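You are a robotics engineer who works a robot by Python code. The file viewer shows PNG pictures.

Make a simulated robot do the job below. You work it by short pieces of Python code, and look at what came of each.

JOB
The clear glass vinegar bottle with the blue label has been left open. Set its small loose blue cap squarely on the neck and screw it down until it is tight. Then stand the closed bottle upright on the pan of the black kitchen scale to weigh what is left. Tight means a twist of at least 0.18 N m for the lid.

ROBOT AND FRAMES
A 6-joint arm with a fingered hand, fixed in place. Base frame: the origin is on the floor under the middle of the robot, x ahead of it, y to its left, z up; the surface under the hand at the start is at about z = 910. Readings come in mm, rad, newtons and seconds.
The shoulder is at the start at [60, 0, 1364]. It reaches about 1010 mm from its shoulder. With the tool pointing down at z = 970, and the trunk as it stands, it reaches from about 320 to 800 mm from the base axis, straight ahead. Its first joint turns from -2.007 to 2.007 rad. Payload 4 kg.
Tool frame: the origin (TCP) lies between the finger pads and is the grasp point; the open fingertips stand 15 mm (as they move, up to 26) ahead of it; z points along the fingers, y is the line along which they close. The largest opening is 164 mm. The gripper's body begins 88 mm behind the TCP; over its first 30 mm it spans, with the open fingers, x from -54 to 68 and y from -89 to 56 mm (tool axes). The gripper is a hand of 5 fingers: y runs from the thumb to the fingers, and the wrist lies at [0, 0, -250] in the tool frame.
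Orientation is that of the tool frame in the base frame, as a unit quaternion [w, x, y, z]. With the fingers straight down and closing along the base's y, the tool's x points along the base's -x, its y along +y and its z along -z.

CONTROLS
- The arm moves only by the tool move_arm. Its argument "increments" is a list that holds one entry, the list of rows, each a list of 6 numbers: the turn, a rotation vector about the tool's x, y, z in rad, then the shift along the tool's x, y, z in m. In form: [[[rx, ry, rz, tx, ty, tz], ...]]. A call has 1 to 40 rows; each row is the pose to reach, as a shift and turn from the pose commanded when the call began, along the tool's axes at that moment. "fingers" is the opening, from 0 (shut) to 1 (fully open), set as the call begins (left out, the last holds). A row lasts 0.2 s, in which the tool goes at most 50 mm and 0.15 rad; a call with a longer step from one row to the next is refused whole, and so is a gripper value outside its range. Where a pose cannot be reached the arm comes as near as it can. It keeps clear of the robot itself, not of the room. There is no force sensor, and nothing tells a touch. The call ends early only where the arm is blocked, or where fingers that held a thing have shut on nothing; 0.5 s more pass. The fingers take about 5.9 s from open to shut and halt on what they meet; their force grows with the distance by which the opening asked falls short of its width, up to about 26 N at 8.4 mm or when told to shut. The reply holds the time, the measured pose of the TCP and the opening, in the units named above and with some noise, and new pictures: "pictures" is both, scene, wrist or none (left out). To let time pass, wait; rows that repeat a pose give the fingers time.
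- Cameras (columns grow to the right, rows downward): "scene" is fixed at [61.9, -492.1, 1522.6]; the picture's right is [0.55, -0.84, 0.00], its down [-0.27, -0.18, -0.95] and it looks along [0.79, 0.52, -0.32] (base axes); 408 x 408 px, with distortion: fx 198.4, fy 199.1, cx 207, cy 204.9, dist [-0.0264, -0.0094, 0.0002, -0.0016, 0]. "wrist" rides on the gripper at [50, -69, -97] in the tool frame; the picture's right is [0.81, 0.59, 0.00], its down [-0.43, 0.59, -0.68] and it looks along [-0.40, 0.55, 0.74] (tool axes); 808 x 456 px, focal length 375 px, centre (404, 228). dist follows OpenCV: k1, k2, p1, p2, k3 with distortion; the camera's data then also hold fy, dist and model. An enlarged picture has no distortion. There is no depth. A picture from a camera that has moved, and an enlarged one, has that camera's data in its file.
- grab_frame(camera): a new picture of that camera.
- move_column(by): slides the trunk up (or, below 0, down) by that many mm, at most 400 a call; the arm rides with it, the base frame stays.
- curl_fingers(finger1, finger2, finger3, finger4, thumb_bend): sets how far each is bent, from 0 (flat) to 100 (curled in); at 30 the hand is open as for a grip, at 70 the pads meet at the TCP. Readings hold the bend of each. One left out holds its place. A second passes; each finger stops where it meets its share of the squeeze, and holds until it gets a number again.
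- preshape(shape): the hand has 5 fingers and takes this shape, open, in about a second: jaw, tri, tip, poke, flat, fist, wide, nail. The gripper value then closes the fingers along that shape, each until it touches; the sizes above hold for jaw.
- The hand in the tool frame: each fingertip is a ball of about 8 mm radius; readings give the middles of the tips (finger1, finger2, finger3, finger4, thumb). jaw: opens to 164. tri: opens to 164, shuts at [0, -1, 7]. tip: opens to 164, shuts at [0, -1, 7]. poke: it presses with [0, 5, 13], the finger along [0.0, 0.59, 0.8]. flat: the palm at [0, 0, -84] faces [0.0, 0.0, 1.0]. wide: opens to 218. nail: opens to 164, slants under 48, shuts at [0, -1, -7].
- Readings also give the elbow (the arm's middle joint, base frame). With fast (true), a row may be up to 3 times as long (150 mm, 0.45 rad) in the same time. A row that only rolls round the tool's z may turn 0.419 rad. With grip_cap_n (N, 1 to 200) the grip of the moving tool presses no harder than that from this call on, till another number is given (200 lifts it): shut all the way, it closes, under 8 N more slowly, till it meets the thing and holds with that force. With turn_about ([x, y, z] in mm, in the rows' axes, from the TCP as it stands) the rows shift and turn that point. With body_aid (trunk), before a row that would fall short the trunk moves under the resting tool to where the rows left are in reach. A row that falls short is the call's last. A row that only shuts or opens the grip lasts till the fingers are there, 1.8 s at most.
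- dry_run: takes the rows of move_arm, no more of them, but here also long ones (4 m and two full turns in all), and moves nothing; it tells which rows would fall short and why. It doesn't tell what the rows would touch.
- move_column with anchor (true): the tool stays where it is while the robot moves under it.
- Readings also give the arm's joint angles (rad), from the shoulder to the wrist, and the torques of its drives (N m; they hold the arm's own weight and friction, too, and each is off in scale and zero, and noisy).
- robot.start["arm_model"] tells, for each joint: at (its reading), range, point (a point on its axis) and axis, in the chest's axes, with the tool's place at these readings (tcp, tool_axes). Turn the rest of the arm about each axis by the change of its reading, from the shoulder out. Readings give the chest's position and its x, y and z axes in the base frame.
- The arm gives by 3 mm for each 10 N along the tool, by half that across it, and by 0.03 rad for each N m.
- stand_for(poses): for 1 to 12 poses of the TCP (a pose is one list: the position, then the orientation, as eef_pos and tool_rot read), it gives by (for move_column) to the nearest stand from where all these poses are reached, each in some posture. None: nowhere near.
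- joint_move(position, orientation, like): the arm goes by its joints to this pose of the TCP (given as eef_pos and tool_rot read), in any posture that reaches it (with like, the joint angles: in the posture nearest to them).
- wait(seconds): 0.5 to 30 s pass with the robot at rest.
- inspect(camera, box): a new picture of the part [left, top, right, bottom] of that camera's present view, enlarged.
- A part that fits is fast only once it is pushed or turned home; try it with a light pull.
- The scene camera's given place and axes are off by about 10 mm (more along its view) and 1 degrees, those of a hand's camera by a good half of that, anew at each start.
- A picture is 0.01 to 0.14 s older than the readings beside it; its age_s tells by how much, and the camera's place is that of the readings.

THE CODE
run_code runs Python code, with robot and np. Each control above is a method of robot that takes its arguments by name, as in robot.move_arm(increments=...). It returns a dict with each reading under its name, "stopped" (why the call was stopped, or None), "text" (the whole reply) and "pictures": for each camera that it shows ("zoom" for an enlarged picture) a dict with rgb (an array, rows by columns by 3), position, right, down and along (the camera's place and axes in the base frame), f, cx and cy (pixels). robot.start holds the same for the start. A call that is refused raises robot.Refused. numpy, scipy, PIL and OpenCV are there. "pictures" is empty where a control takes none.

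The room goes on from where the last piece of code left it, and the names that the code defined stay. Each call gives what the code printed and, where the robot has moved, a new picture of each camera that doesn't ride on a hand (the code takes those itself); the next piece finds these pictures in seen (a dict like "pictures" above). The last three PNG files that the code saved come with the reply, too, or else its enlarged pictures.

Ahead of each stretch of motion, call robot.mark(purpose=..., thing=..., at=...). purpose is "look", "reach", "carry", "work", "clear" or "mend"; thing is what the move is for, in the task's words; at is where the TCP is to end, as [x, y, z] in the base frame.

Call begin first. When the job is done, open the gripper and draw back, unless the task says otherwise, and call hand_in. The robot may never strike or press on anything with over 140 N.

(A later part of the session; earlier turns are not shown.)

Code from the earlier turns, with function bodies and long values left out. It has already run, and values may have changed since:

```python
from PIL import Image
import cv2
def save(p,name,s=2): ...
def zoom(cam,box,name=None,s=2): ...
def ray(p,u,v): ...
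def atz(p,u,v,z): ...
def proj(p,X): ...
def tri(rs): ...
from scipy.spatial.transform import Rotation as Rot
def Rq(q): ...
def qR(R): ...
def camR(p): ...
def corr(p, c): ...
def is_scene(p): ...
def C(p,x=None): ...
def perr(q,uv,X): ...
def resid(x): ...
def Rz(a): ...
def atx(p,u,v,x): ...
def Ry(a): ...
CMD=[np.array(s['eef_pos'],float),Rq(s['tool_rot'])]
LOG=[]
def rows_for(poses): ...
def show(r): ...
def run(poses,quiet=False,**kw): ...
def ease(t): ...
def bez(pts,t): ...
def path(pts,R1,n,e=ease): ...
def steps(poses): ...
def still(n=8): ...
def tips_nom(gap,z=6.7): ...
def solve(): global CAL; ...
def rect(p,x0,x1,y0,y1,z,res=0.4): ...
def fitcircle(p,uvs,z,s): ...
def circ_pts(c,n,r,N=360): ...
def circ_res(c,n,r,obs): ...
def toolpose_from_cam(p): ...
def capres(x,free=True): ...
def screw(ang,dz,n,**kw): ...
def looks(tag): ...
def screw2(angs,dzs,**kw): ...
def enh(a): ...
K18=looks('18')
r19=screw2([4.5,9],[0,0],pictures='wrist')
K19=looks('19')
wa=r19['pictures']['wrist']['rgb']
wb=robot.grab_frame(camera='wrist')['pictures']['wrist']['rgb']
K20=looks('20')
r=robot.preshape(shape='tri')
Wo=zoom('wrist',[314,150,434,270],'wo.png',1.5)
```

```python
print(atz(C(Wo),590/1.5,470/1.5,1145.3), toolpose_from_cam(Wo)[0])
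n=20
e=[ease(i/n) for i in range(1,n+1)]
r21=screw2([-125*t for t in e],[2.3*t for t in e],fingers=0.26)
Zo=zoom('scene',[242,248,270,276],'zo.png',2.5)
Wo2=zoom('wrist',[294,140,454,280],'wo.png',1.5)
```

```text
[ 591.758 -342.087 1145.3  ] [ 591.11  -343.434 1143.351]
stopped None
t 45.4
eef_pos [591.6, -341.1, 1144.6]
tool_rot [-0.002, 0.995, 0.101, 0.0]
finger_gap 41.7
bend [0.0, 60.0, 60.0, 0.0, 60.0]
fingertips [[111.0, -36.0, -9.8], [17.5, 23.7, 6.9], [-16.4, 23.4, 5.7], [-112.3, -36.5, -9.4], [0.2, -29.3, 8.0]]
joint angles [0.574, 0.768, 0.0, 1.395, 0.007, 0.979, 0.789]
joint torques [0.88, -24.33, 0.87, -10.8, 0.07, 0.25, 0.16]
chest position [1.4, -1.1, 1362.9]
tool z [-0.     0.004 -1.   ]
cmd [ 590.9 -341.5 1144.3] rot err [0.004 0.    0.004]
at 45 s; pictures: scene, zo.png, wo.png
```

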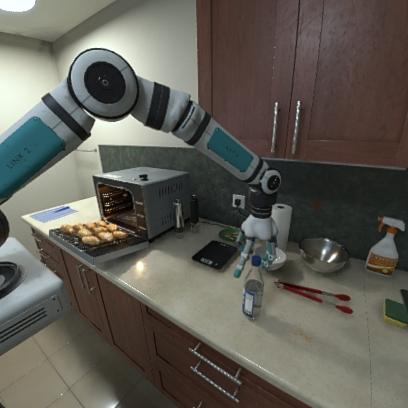

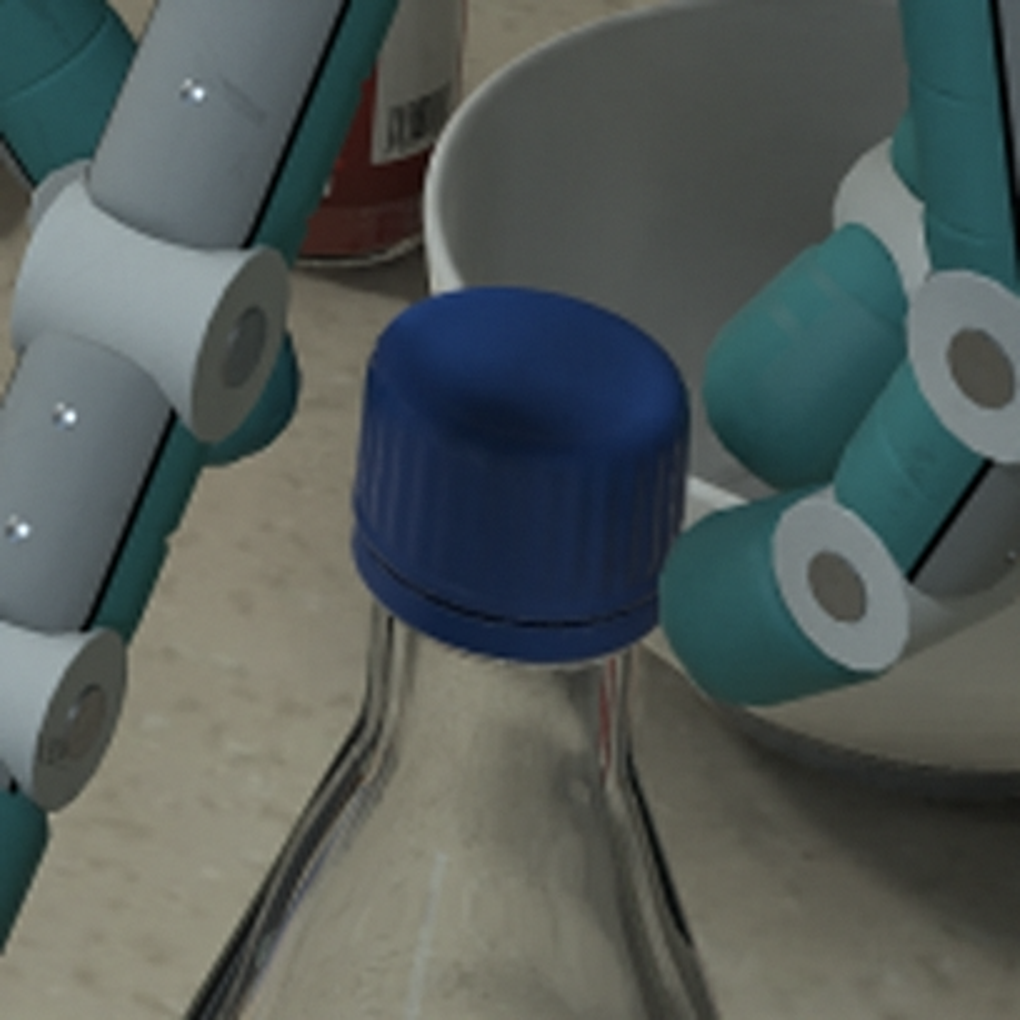

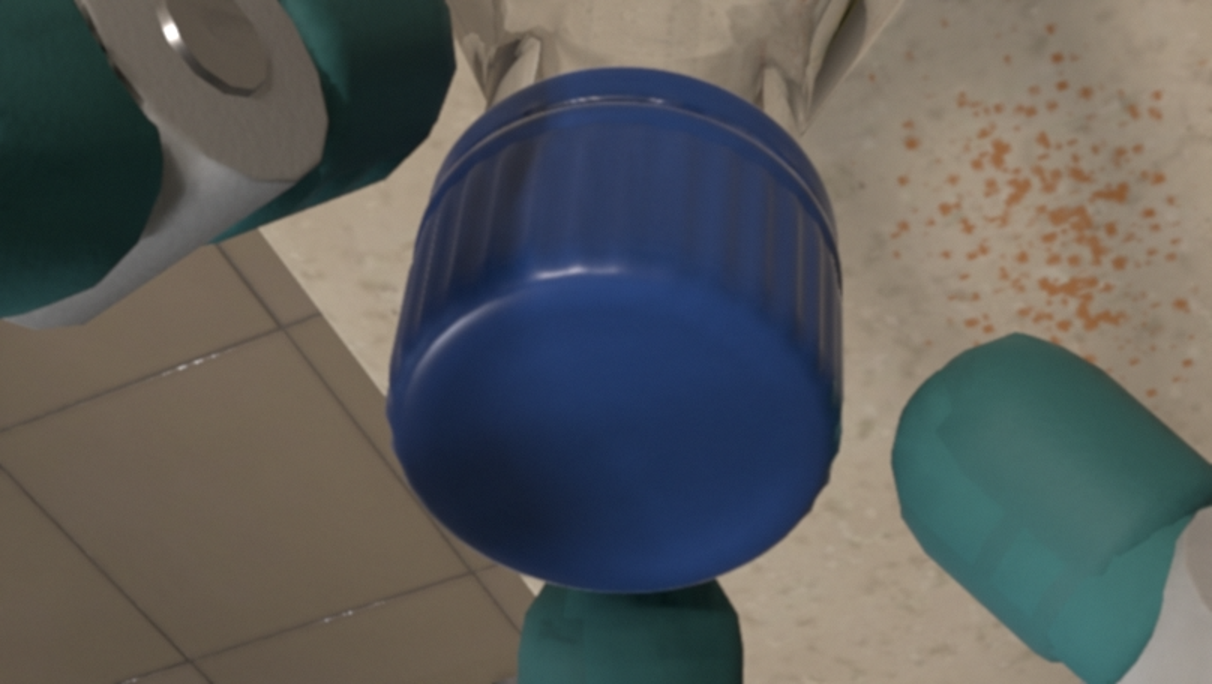

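```python
ZoA=Zo
robot.mark(purpose='work',thing='small loose blue cap',at=[591,-341.5,1143])
r22=screw2([0],[0],fingers=0.138)
K22=looks('22'); L0=K22[1]
r23=screw2([0,0.5,2,6,10],[-2.5,-5,-7,-7,-7])
K23=looks('23')
```

```text
stopped None
t 46.8
eef_pos [591.2, -342.3, 1144.4]
tool_rot [-0.004, 0.995, 0.101, 0.0]
finger_gap 28.7
bend [16.0, 64.0, 64.0, 18.0, 63.0]
fingertips [[100.6, -32.9, -1.0], [13.2, 16.2, 5.8], [-12.3, 16.7, 5.6], [-97.8, -32.1, 1.0], [-0.1, -20.5, 5.9]]
joint angles [0.576, 0.77, 0.0, 1.396, 0.007, 0.977, 0.789]
joint torques [1.24, -26.62, 0.86, -11.17, 0.04, 0.31, 0.14]
chest position [1.7, -1.2, 1362.9]
tool z [-0.001  0.008 -1.   ]
cmd [ 590.9 -341.5 1144.3] rot err [0.008 0.001 0.004]
stopped None
t 48.3
eef_pos [592.3, -341.7, 1142.9]
tool_rot [0.001, 1.0, 0.018, 0.001]
finger_gap 28.7
bend [27.0, 64.0, 65.0, 17.0, 63.0]
fingertips [[89.2, -29.6, 4.4], [14.5, 16.2, 5.5], [-10.2, 17.8, 6.7], [-100.1, -32.9, -0.2], [-0.1, -20.5, 5.9]]
joint angles [0.574, 0.771, 0.0, 1.398, 0.002, 0.967, 0.96]
joint torques [1.67, -19.14, 0.94, -8.2, 0.05, -0.06, 0.22]
chest position [1.1, 0.2, 1364.4]
tool z [ 0.002 -0.002 -1.   ]
cmd [ 590.9 -341.5 1137.3] rot err [-0.002  0.002 -0.004]
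at 48 s; pictures: scene, z22.png, w23.png, z23.png
```

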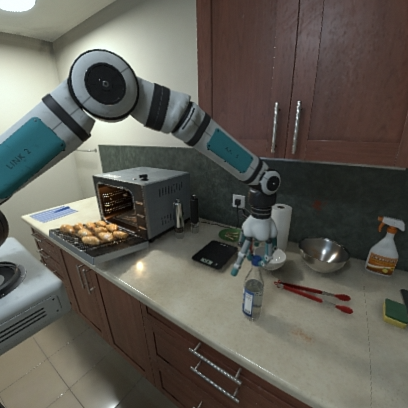

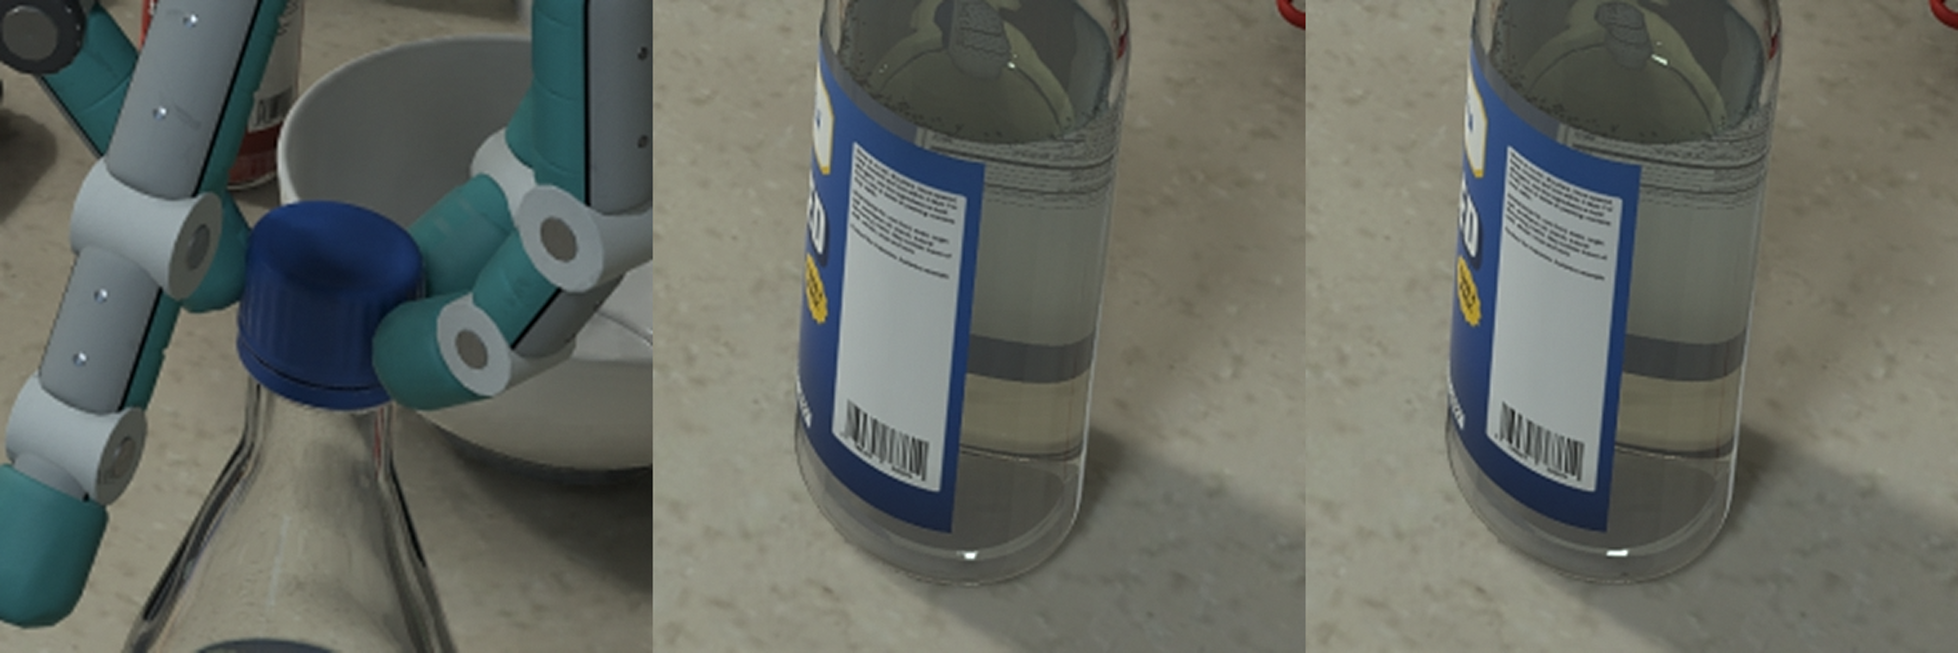

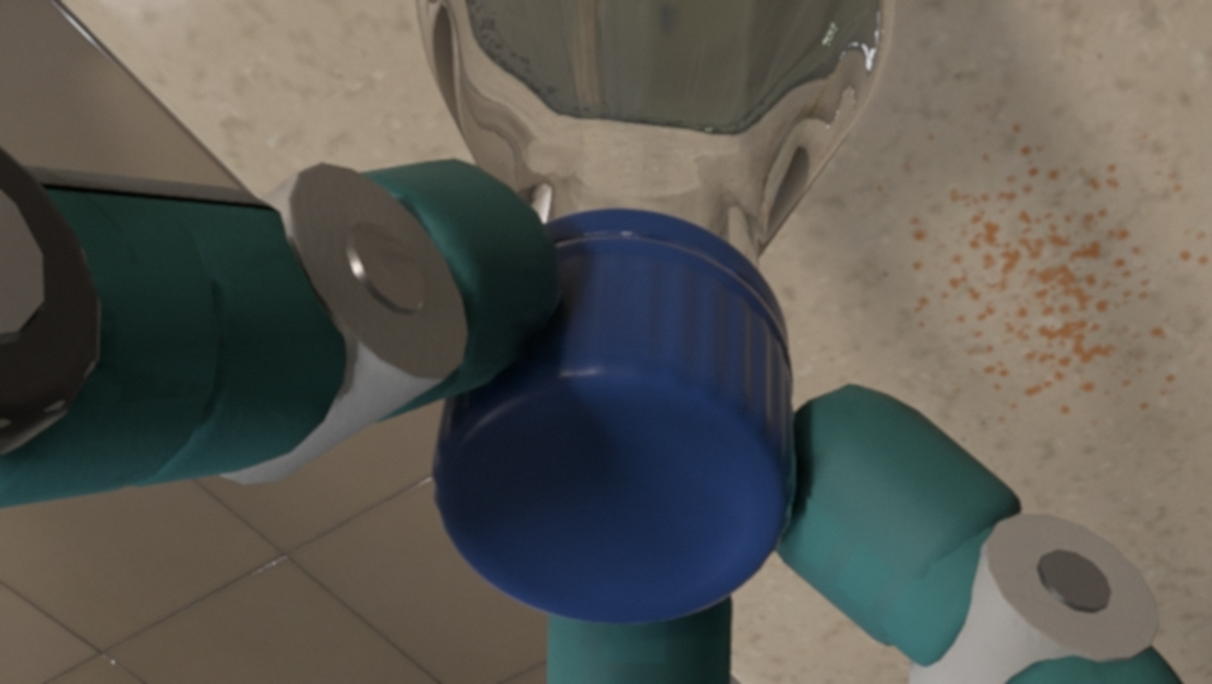

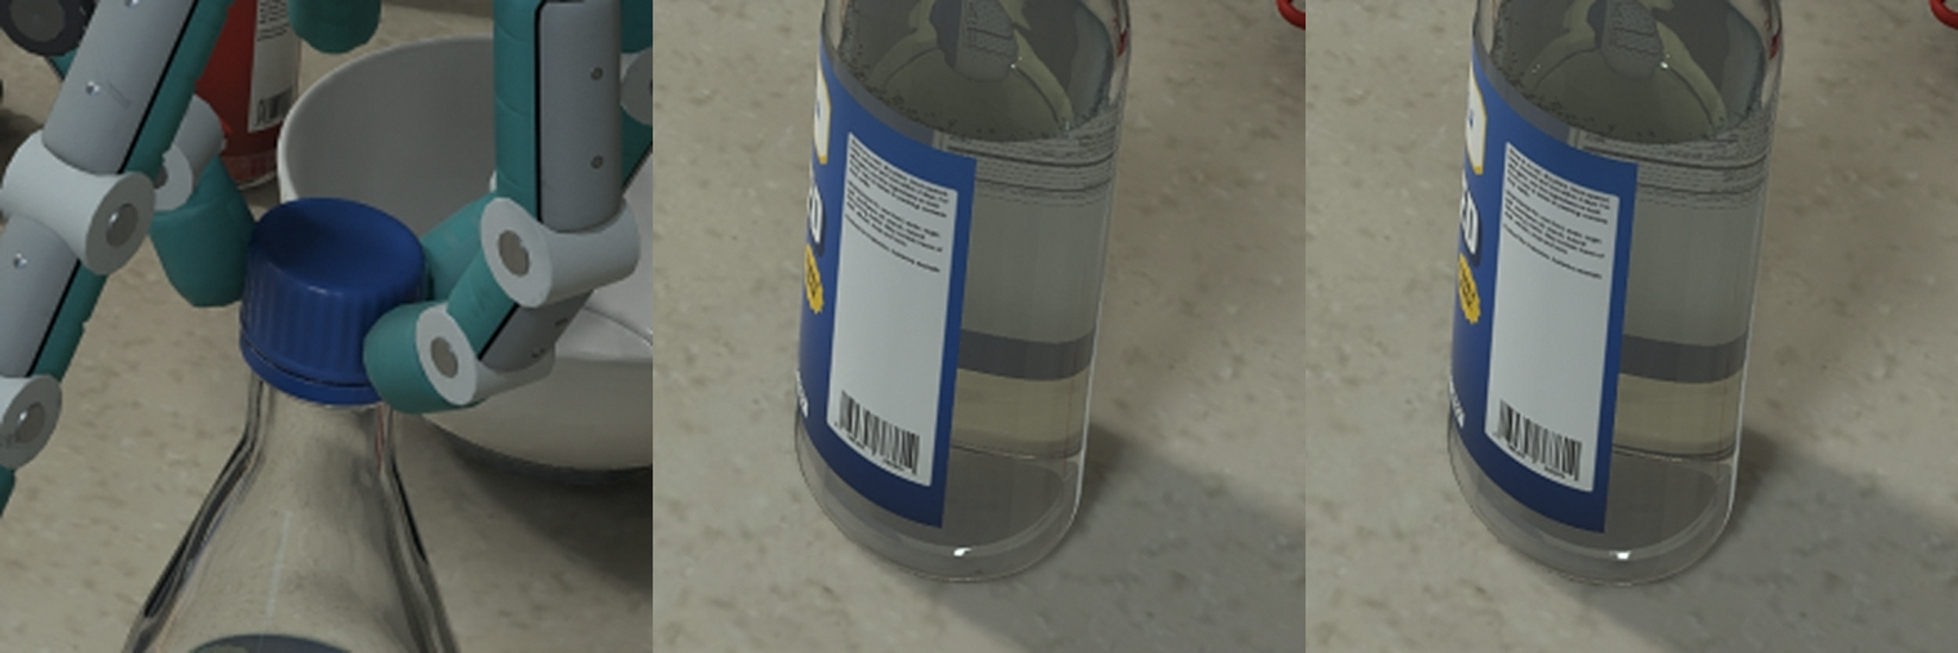

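```python
def unwrap(p,cx,cy,az0,half=70,z0=1122,z1=1146,r=15.5):
    az=np.radians(np.arange(az0-half,az0+half,0.125)); zs=np.arange(z1,z0,-0.12)
    A,Zz=np.meshgrid(az,zs); pts=np.stack([cx+r*np.cos(A),cy+r*np.sin(A),Zz],-1).reshape(-1,3)
    uv=proj(C(p),pts).reshape(A.shape+(2,)).astype(np.float32)-0.5
    return cv2.remap(p['rgb'],uv[...,0],uv[...,1],cv2.INTER_CUBIC)
def hp(im):
    g=im.astype(np.float32).sum(2); g=cv2.GaussianBlur(g,(0,0),sigmaX=2,sigmaY=2)-cv2.GaussianBlur(g,(0,0),sigmaX=35,sigmaY=2)
    return np.clip(128+g*8,0,255).astype(np.uint8)
Image.fromarray(np.hstack([enh(k[2]['rgb'][110:456,230:620]) for k in (K22,K23)])).resize((1872,830),Image.BICUBIC).save('seqw.png')
Image.fromarray(np.vstack([hp(unwrap(k,591.6,-341.3,196)) for k in (ZoA,K22[0],K23[0])])).save('unw.png')
Zf=zoom('scene',[220,205,300,285],'hand.png',2)
```

```text
at 48 s; pictures: seqw.png, unw.png, hand.png
```

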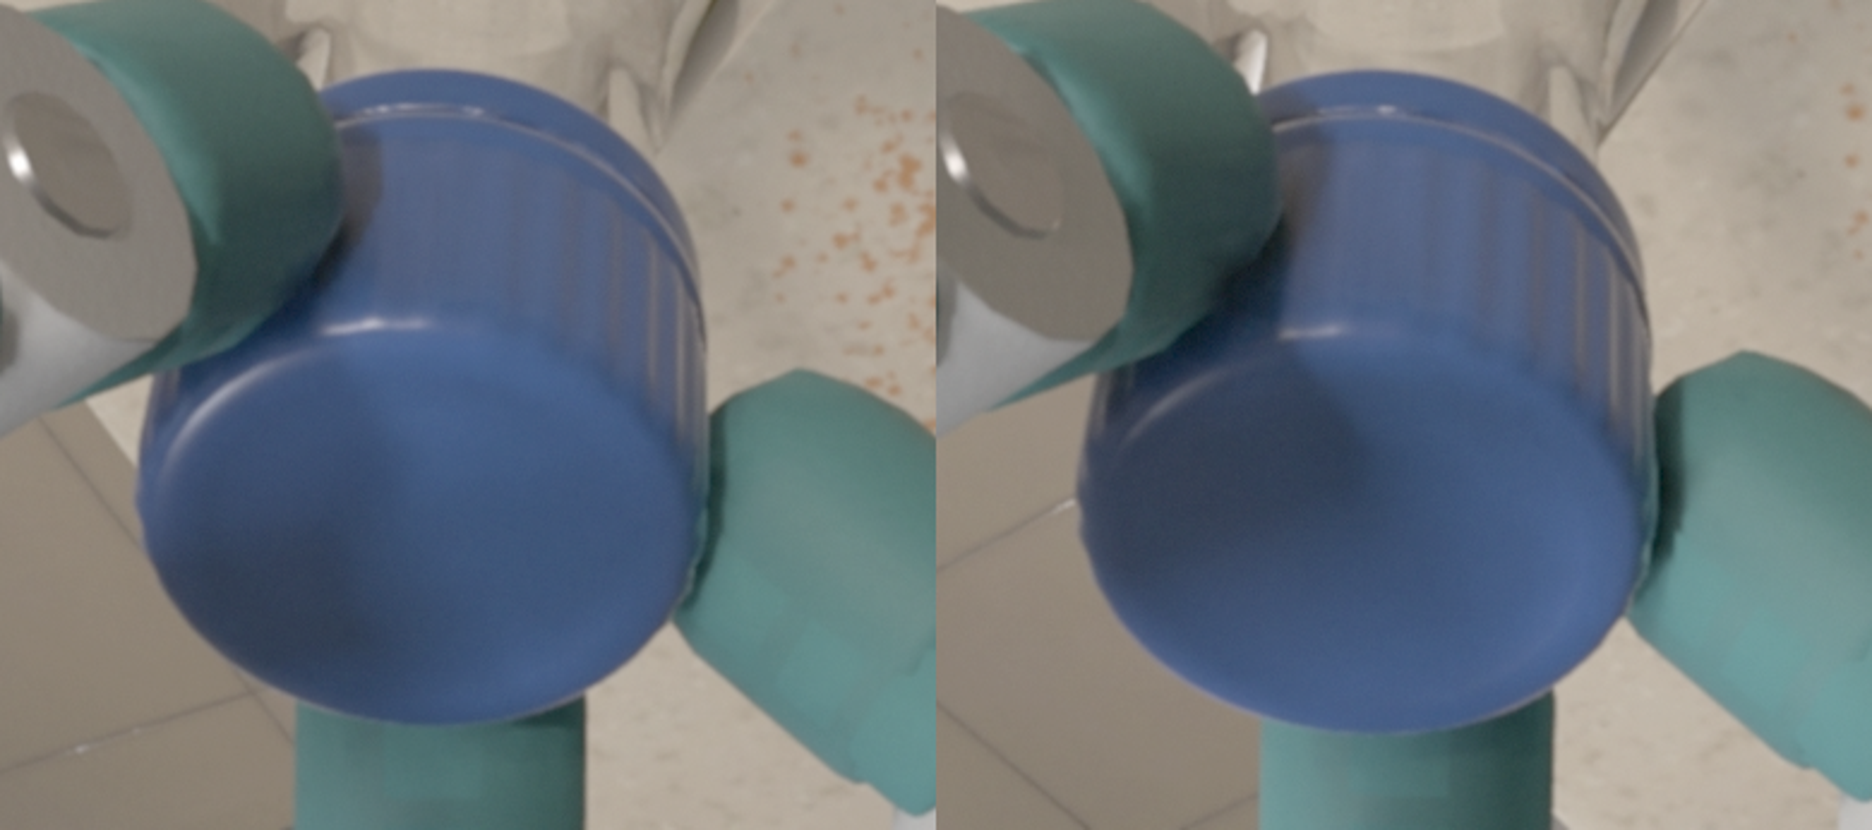

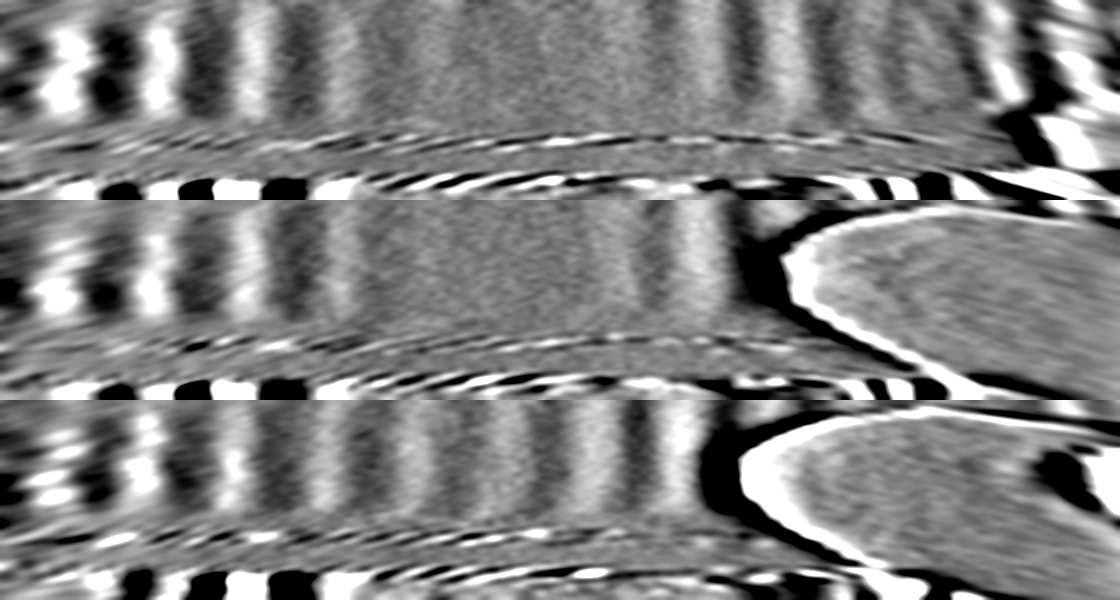

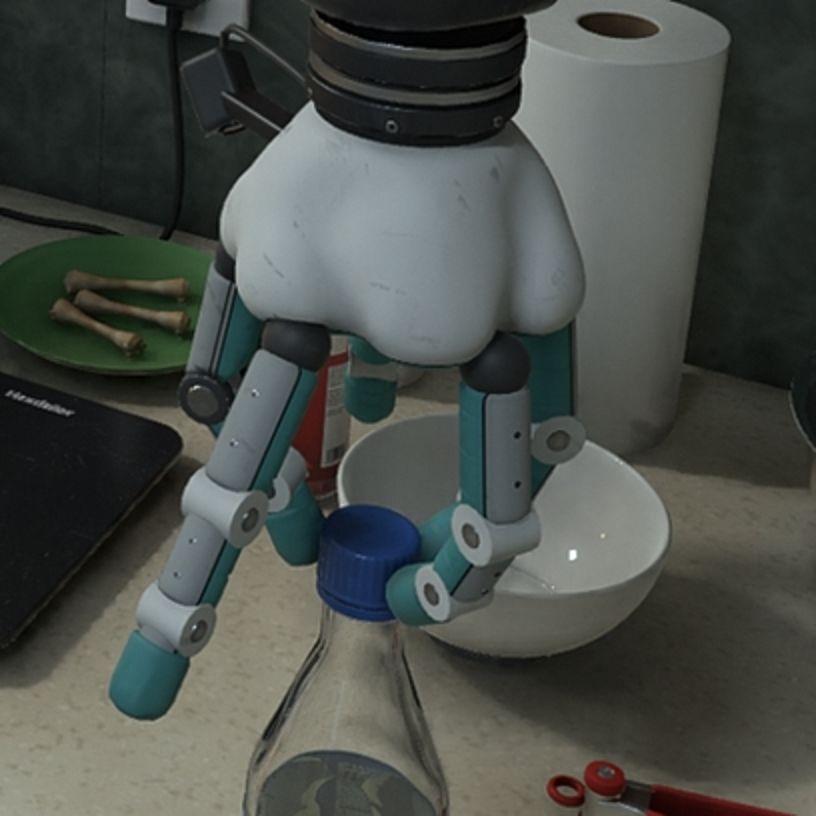

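```python
L0=K23[1]
robot.mark(purpose='work',thing='small loose blue cap',at=[591,-341.5,1143])
r24=screw2(list(np.cumsum([1.2,1.2,1,0.8,0.5,0.4,0.3,0.3])),[0]*8)
K24=looks('24')
```

```text
stopped None
t 50.4
eef_pos [592.6, -342.1, 1142.9]
tool_rot [0.001, 1.0, -0.031, 0.004]
finger_gap 28.7
bend [27.0, 64.0, 64.0, 17.0, 63.0]
fingertips [[89.2, -29.6, 4.4], [12.4, 16.9, 5.3], [-12.7, 17.1, 5.7], [-100.1, -32.9, -0.2], [-0.2, -19.9, 5.2]]
joint angles [0.574, 0.77, 0.0, 1.4, 0.003, 0.962, 1.056]
joint torques [0.55, -18.9, 1.02, -6.46, 0.2, 0.37, 0.27]
chest position [1.0, -0.2, 1364.4]
tool z [ 0.008 -0.002 -1.   ]
cmd [ 590.9 -341.5 1137.3] rot err [-0.002  0.008 -0.006]
at 50 s; pictures: scene, w24.png, z24.png
```

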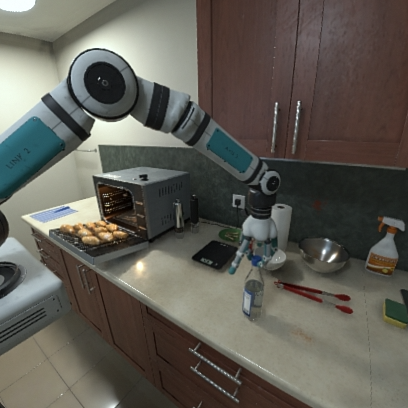

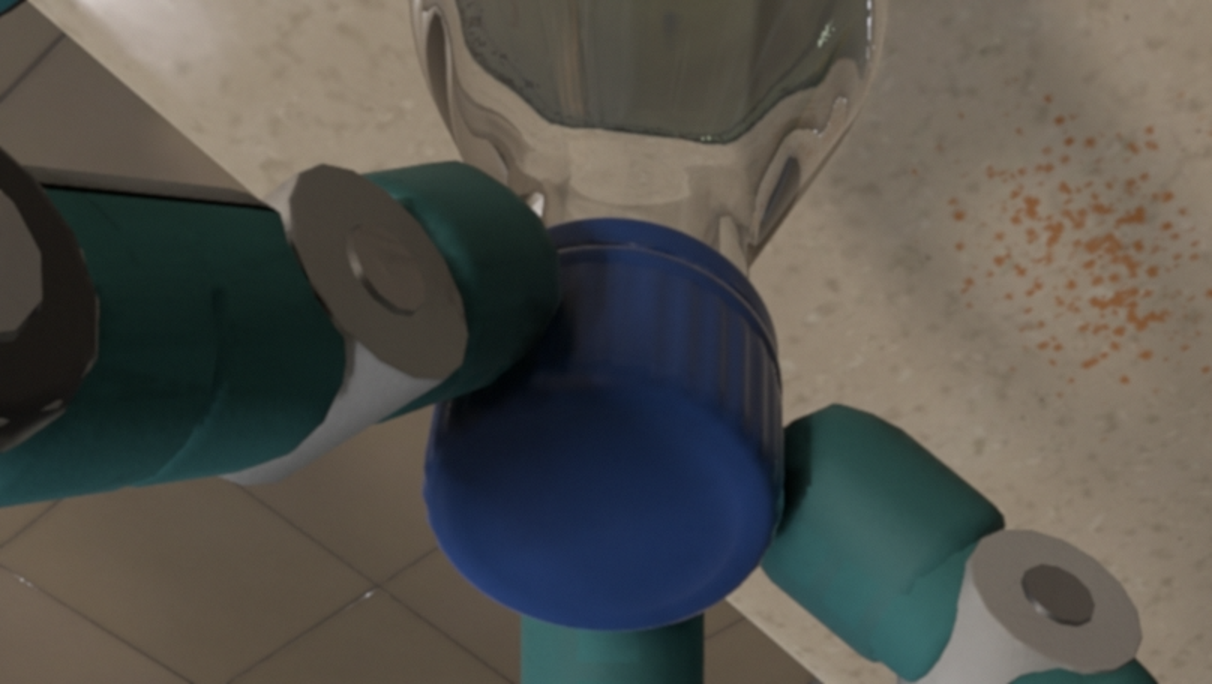

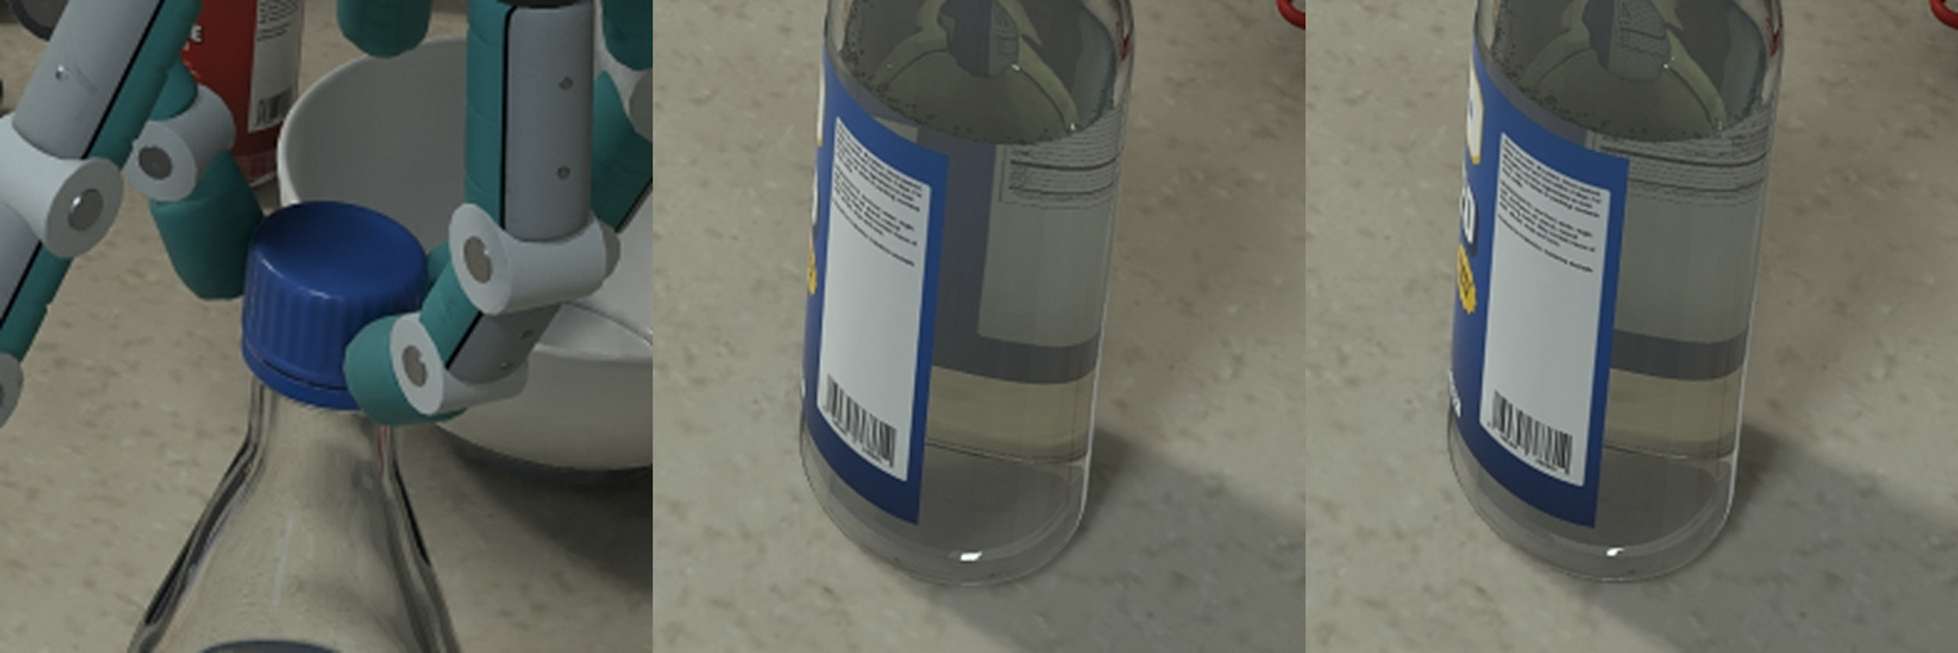

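```python
import io,contextlib
def qs(angs,dzs,**kw):
    with contextlib.redirect_stdout(io.StringIO()): r=screw2(angs,dzs,**kw)
    ft=np.array(r['fingertips']); ang=np.degrees(np.arctan2(ft[:,1],ft[:,0]))%360; rr=np.hypot(ft[:,0],ft[:,1])
    print(r['t'],r['stopped'],'z',r['eef_pos'][2],round(CMD[0][2],1),'tq',r['joint torques'],'gap',r['finger_gap'],'ang',ang.round(),'r',rr.round(1),'err',Rot.from_matrix(CMD[1].T@Rq(r['tool_rot'])).as_rotvec()[2].round(3))
    return r
L0=K24[1]
robot.mark(purpose='work',thing='small loose blue cap',at=[591,-341.5,1142])
SEQ=[]
r=qs([0,0,0.5],[-2.5,-5,-7])
over=0
for i in range(8):
    r=qs([1.5],[0]); SEQ.append((r,zoom('scene',[242,248,270,276]),zoom('scene',[233,283,275,325]),zoom('wrist',[294,140,454,280])))
    over+= r['joint torques'][6]-0.165>0.23
    if over>=3 or r['eef_pos'][2]<1139: break
K25=looks('25')
```

```text
51.4 None z 1141.8 1130.3 tq [0.67, -13.04, 1.15, -2.9, 0.45, 0.31, 0.22] gap 29.5 ang [342.  54. 127. 198. 269.] r [ 94.   21.   20.9 105.4  19.9] err -0.004
51.8 None z 1141.8 1130.3 tq [0.99, -12.37, 1.15, -3.93, 0.22, -0.03, 0.21] gap 29.4 ang [342.  48. 127. 198. 269.] r [ 94.   20.5  20.9 105.4  19.9] err -0.005
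52.2 None z 1141.7 1130.3 tq [0.8, -13.07, 1.1, -3.39, 0.35, 0.05, 0.23] gap 29.4 ang [342.  48. 125. 198. 269.] r [ 94.   20.5  19.9 105.4  19.9] err -0.005
52.8 None z 1141.4 1130.3 tq [0.81, -12.09, 0.87, -4.12, 0.38, 0.13, 0.23] gap 29.4 ang [342.  48. 125. 198. 269.] r [ 94.   20.5  19.9 105.4  19.9] err 0.001
53.3 None z 1141.4 1130.3 tq [0.82, -13.1, 1.03, -3.98, 0.21, -0.09, 0.26] gap 29.4 ang [342.  50. 119. 198. 269.] r [ 94.   21.2  20.8 105.4  19.9] err -0.005
53.9 None z 1141.4 1130.3 tq [0.34, -12.5, 1.19, -4.45, 0.39, -0.1, 0.31] gap 29.8 ang [342.  50. 119. 198. 269.] r [ 94.   21.2  20.8 105.4  19.9] err -0.007
54.4 None z 1141.3 1130.3 tq [1.03, -13.39, 0.96, -3.85, 0.38, -0.21, 0.29] gap 29.8 ang [342.  50. 118. 198. 269.] r [ 94.   21.2  20.3 105.4  19.9] err -0.009
54.9 None z 1141.3 1130.3 tq [1.27, -13.53, 1.06, -4.04, 0.31, -0.36, 0.27] gap 29.8 ang [342.  50. 118. 198. 269.] r [ 94.   21.2  20.3 105.4  19.9] err -0.005
55.6 None z 1141.1 1130.3 tq [1.94, -12.47, 1.12, -4.53, 0.14, -0.15, 0.25] gap 29.8 ang [342.  47. 118. 198. 269.] r [ 94.   22.1  20.3 105.4  19.9] err -0.011
at 56 s; pictures: scene, w25.png, z25.png
```

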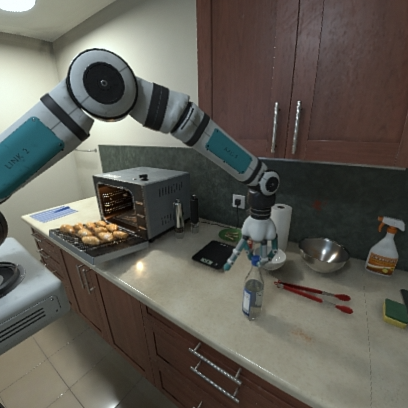

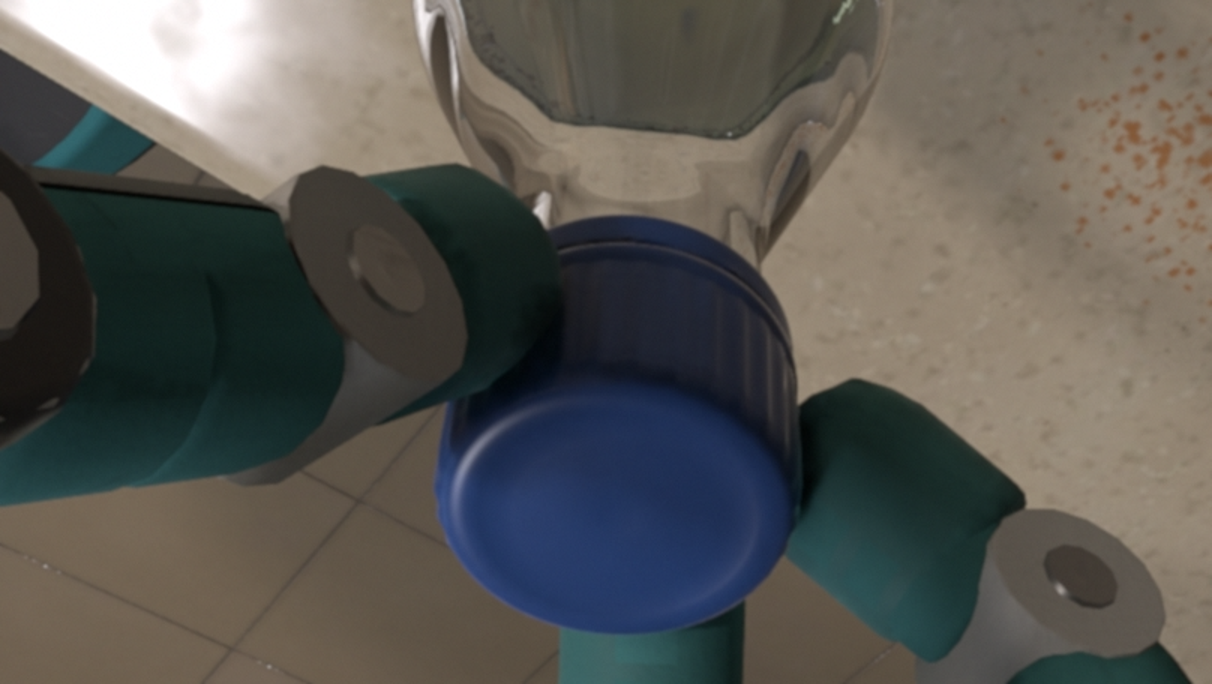

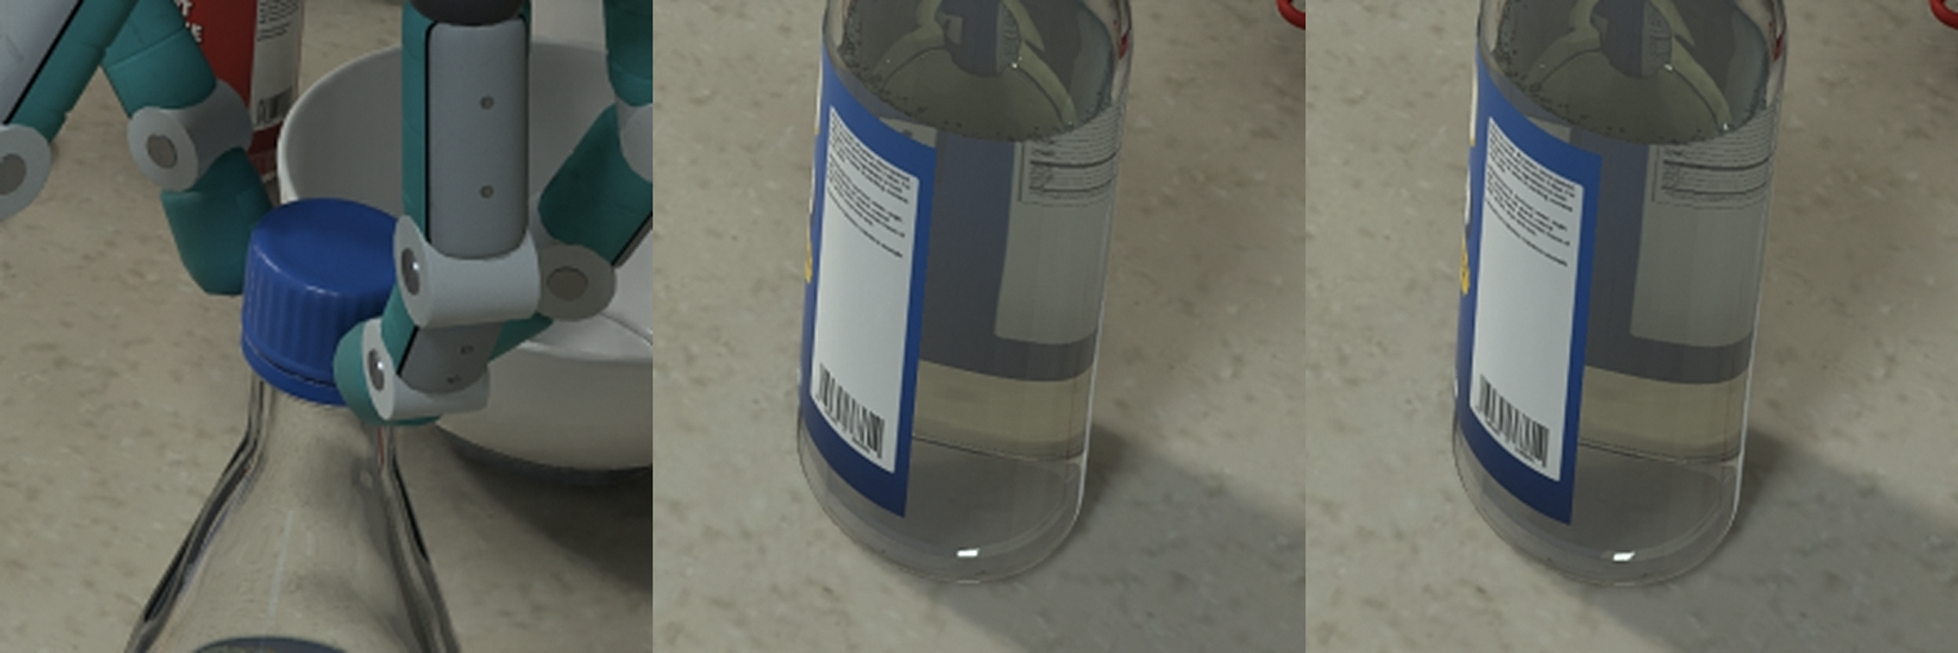

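```python
def label_edge(p):
    im=p['rgb'].astype(np.float32); out=[]
    b=im[...,2]-im[...,0]
    for v in range(290,312):
        row=b[v,120:300]; idx=np.where(row>18)[0]
        if len(idx): 
            i=idx.max(); out.append(120+i+(row[i]-18)/(row[i]-row[i+1]))
    return np.mean(out)
def shift(a,b,box):
    x0,y0,x1,y1=box
    A=cv2.resize(a['rgb'][y0:y1,x0:x1],None,fx=6,fy=6,interpolation=cv2.INTER_CUBIC); B=cv2.resize(b['rgb'][y0-8:y1+8,x0-8:x1+8],None,fx=6,fy=6,interpolation=cv2.INTER_CUBIC)
    m=cv2.matchTemplate(B,A,cv2.TM_CCOEFF_NORMED); _,mx,_,l=cv2.minMaxLoc(m); return np.array(l)/6-8
def capctr(p):
    im=p['rgb'].astype(np.float32); m=(im[...,2]>im[...,1]*1.25)&(im[...,2]>im[...,0]*1.3)
    ys,xs=np.where(m); 
    t=(im[420,:,1]>im[420,:,0]*1.25); xx=np.where(t[250:560])[0]+250
    return xs.mean().round(1),ys.mean().round(1),xx.min(),xx.max()
for r,a,b,w in SEQ:
    print(round(label_edge(b),1),shift(SEQ[0][2],b,(215,310,280,372)),capctr(w),r['joint torques'][6])
Image.fromarray(np.hstack([SEQ[i][2]['rgb'][230:390,70:300] for i in (0,2,4,6,7)])).resize((1955,272),Image.BICUBIC).save('seq.png')
```

```text
166.2 [0. 0.] (np.float64(411.5), np.float64(261.8), np.int64(341), np.int64(495)) 0.21
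166.0 [0. 0.] (np.float64(413.4), np.float64(262.3), np.int64(345), np.int64(500)) 0.23
165.4 [-0.167 -0.167] (np.float64(415.8), np.float64(261.0), np.int64(351), np.int64(506)) 0.23
165.1 [-0.167 -0.333] (np.float64(416.6), np.float64(260.3), np.int64(354), np.int64(509)) 0.26
164.5 [-0.333 -0.5  ] (np.float64(418.0), np.float64(259.5), np.int64(359), np.int64(513)) 0.31
163.8 [-0.667 -0.333] (np.float64(418.9), np.float64(258.4), np.int64(362), np.int64(517)) 0.29
161.5 [-1.5   -1.167] (np.float64(419.8), np.float64(258.4), np.int64(365), np.int64(520)) 0.27
158.9 [-1.667 -2.333] (np.float64(419.8), np.float64(257.8), np.int64(365), np.int64(520)) 0.25
at 56 s; pictures: seq.png
```

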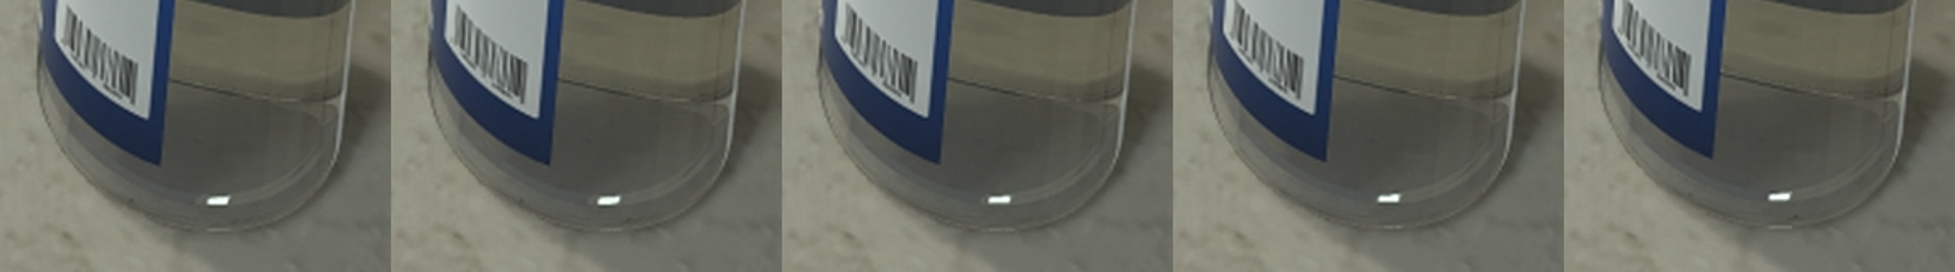

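```python
L0=K25[1]
robot.mark(purpose='work',thing='small loose blue cap',at=[591,-341.5,1141])
r=robot.curl_fingers(finger1=65); LOG.append(r); show(r)
SEQ.append((r,zoom('scene',[242,248,270,276]),zoom('scene',[233,283,275,325]),zoom('wrist',[294,140,454,280])))
K26=looks('26')
r,a,b,w=SEQ[-1]; print(round(label_edge(b),1),shift(SEQ[0][2],b,(215,310,280,372)),capctr(w),r['joint torques'][6])
```

```text
stopped None
t 56.6
eef_pos [592.4, -342.9, 1141.0]
tool_rot [0.0, 0.99, -0.139, 0.006]
finger_gap 38.4
bend [46.0, 64.0, 65.0, 17.0, 63.0]
fingertips [[52.6, -16.8, 11.5], [15.0, 16.2, 6.6], [-9.4, 18.0, 5.1], [-100.1, -32.9, -0.2], [-0.2, -19.9, 5.2]]
joint angles [0.574, 0.775, 0.0, 1.398, 0.007, 0.958, 1.272]
joint torques [1.26, -13.13, 1.12, -4.35, 0.05, -0.27, 0.29]
chest position [-0.5, -0.3, 1364.1]
tool z [ 0.012 -0.002 -1.   ]
158.5 [-1.667 -2.667] (np.float64(418.0), np.float64(259.1), np.int64(365), np.int64(520)) 0.29
at 57 s; pictures: scene, w26.png, z26.png
```

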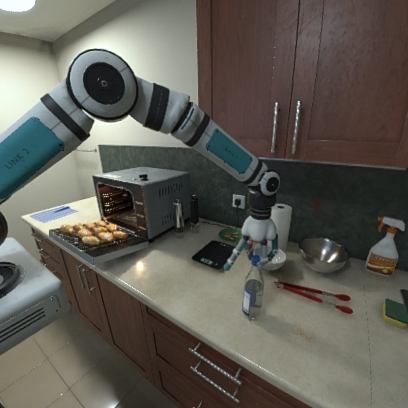

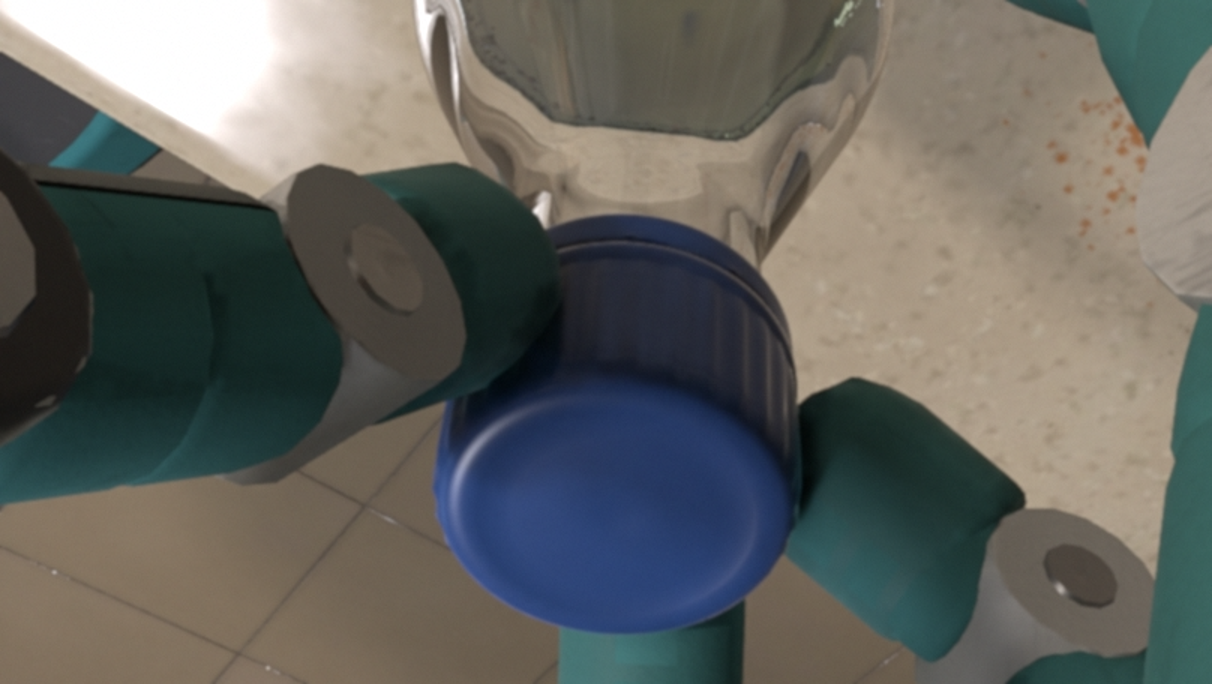

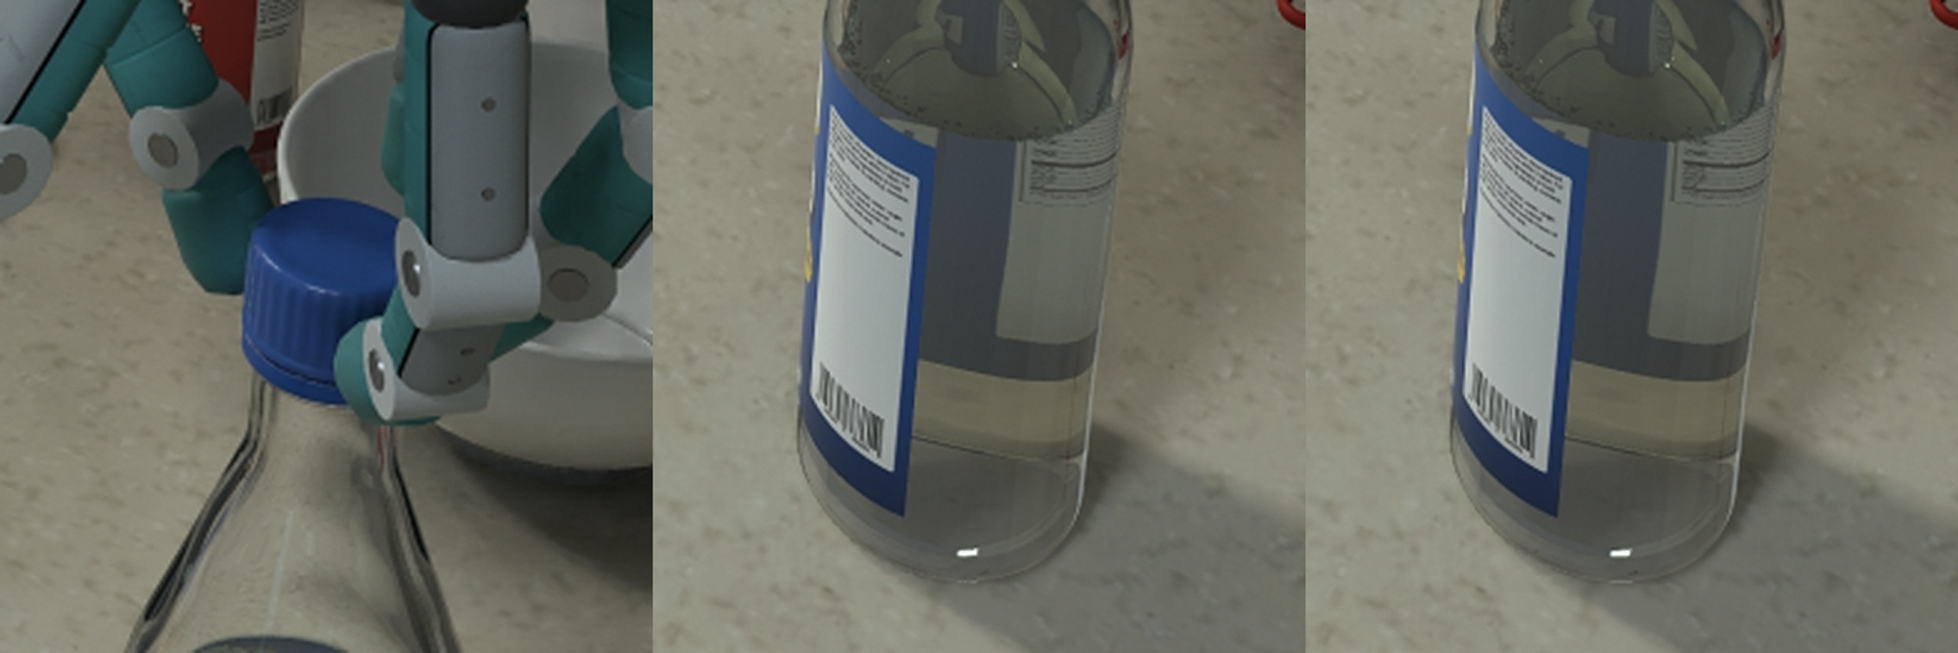

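```python
def rec(r):
    SEQ.append((r,zoom('scene',[242,248,270,276]),zoom('scene',[233,283,275,325]),zoom('wrist',[294,140,454,280])))
    r,a,b,w=SEQ[-1]; print('   label',round(label_edge(b),1),'foot',shift(SEQ[0][2],b,(215,310,280,372)),'cap',[float(v) for v in capctr(w)],'twist',round(r['joint torques'][6]-0.165,2))
def pr(r):
    ft=np.array(r['fingertips']); ang=np.degrees(np.arctan2(ft[:,1],ft[:,0]))%360; rr=np.hypot(ft[:,0],ft[:,1])
    print(r['t'],r['stopped'],r['eef_pos'],'tq',r['joint torques'],'gap',r['finger_gap'],'bend',r['bend'],'ang',ang.round(),'r',rr.round(1))
r=robot.wait(seconds=1.0); pr(r); rec(r)
K27=looks('27')
```

```text
57.6 None [592.4, -342.9, 1140.9] tq [1.31, -13.29, 1.01, -4.51, 0.06, -0.27, 0.31] gap 32.1 bend [49.0, 64.0, 65.0, 17.0, 63.0] ang [342.  47. 118. 198. 269.] r [ 48.2  22.1  20.3 105.4  19.9]
   label 158.5 foot [-1.667 -2.667] cap [418.2, 259.4, 365.0, 520.0] twist 0.14
at 58 s; pictures: scene, w27.png, z27.png
```

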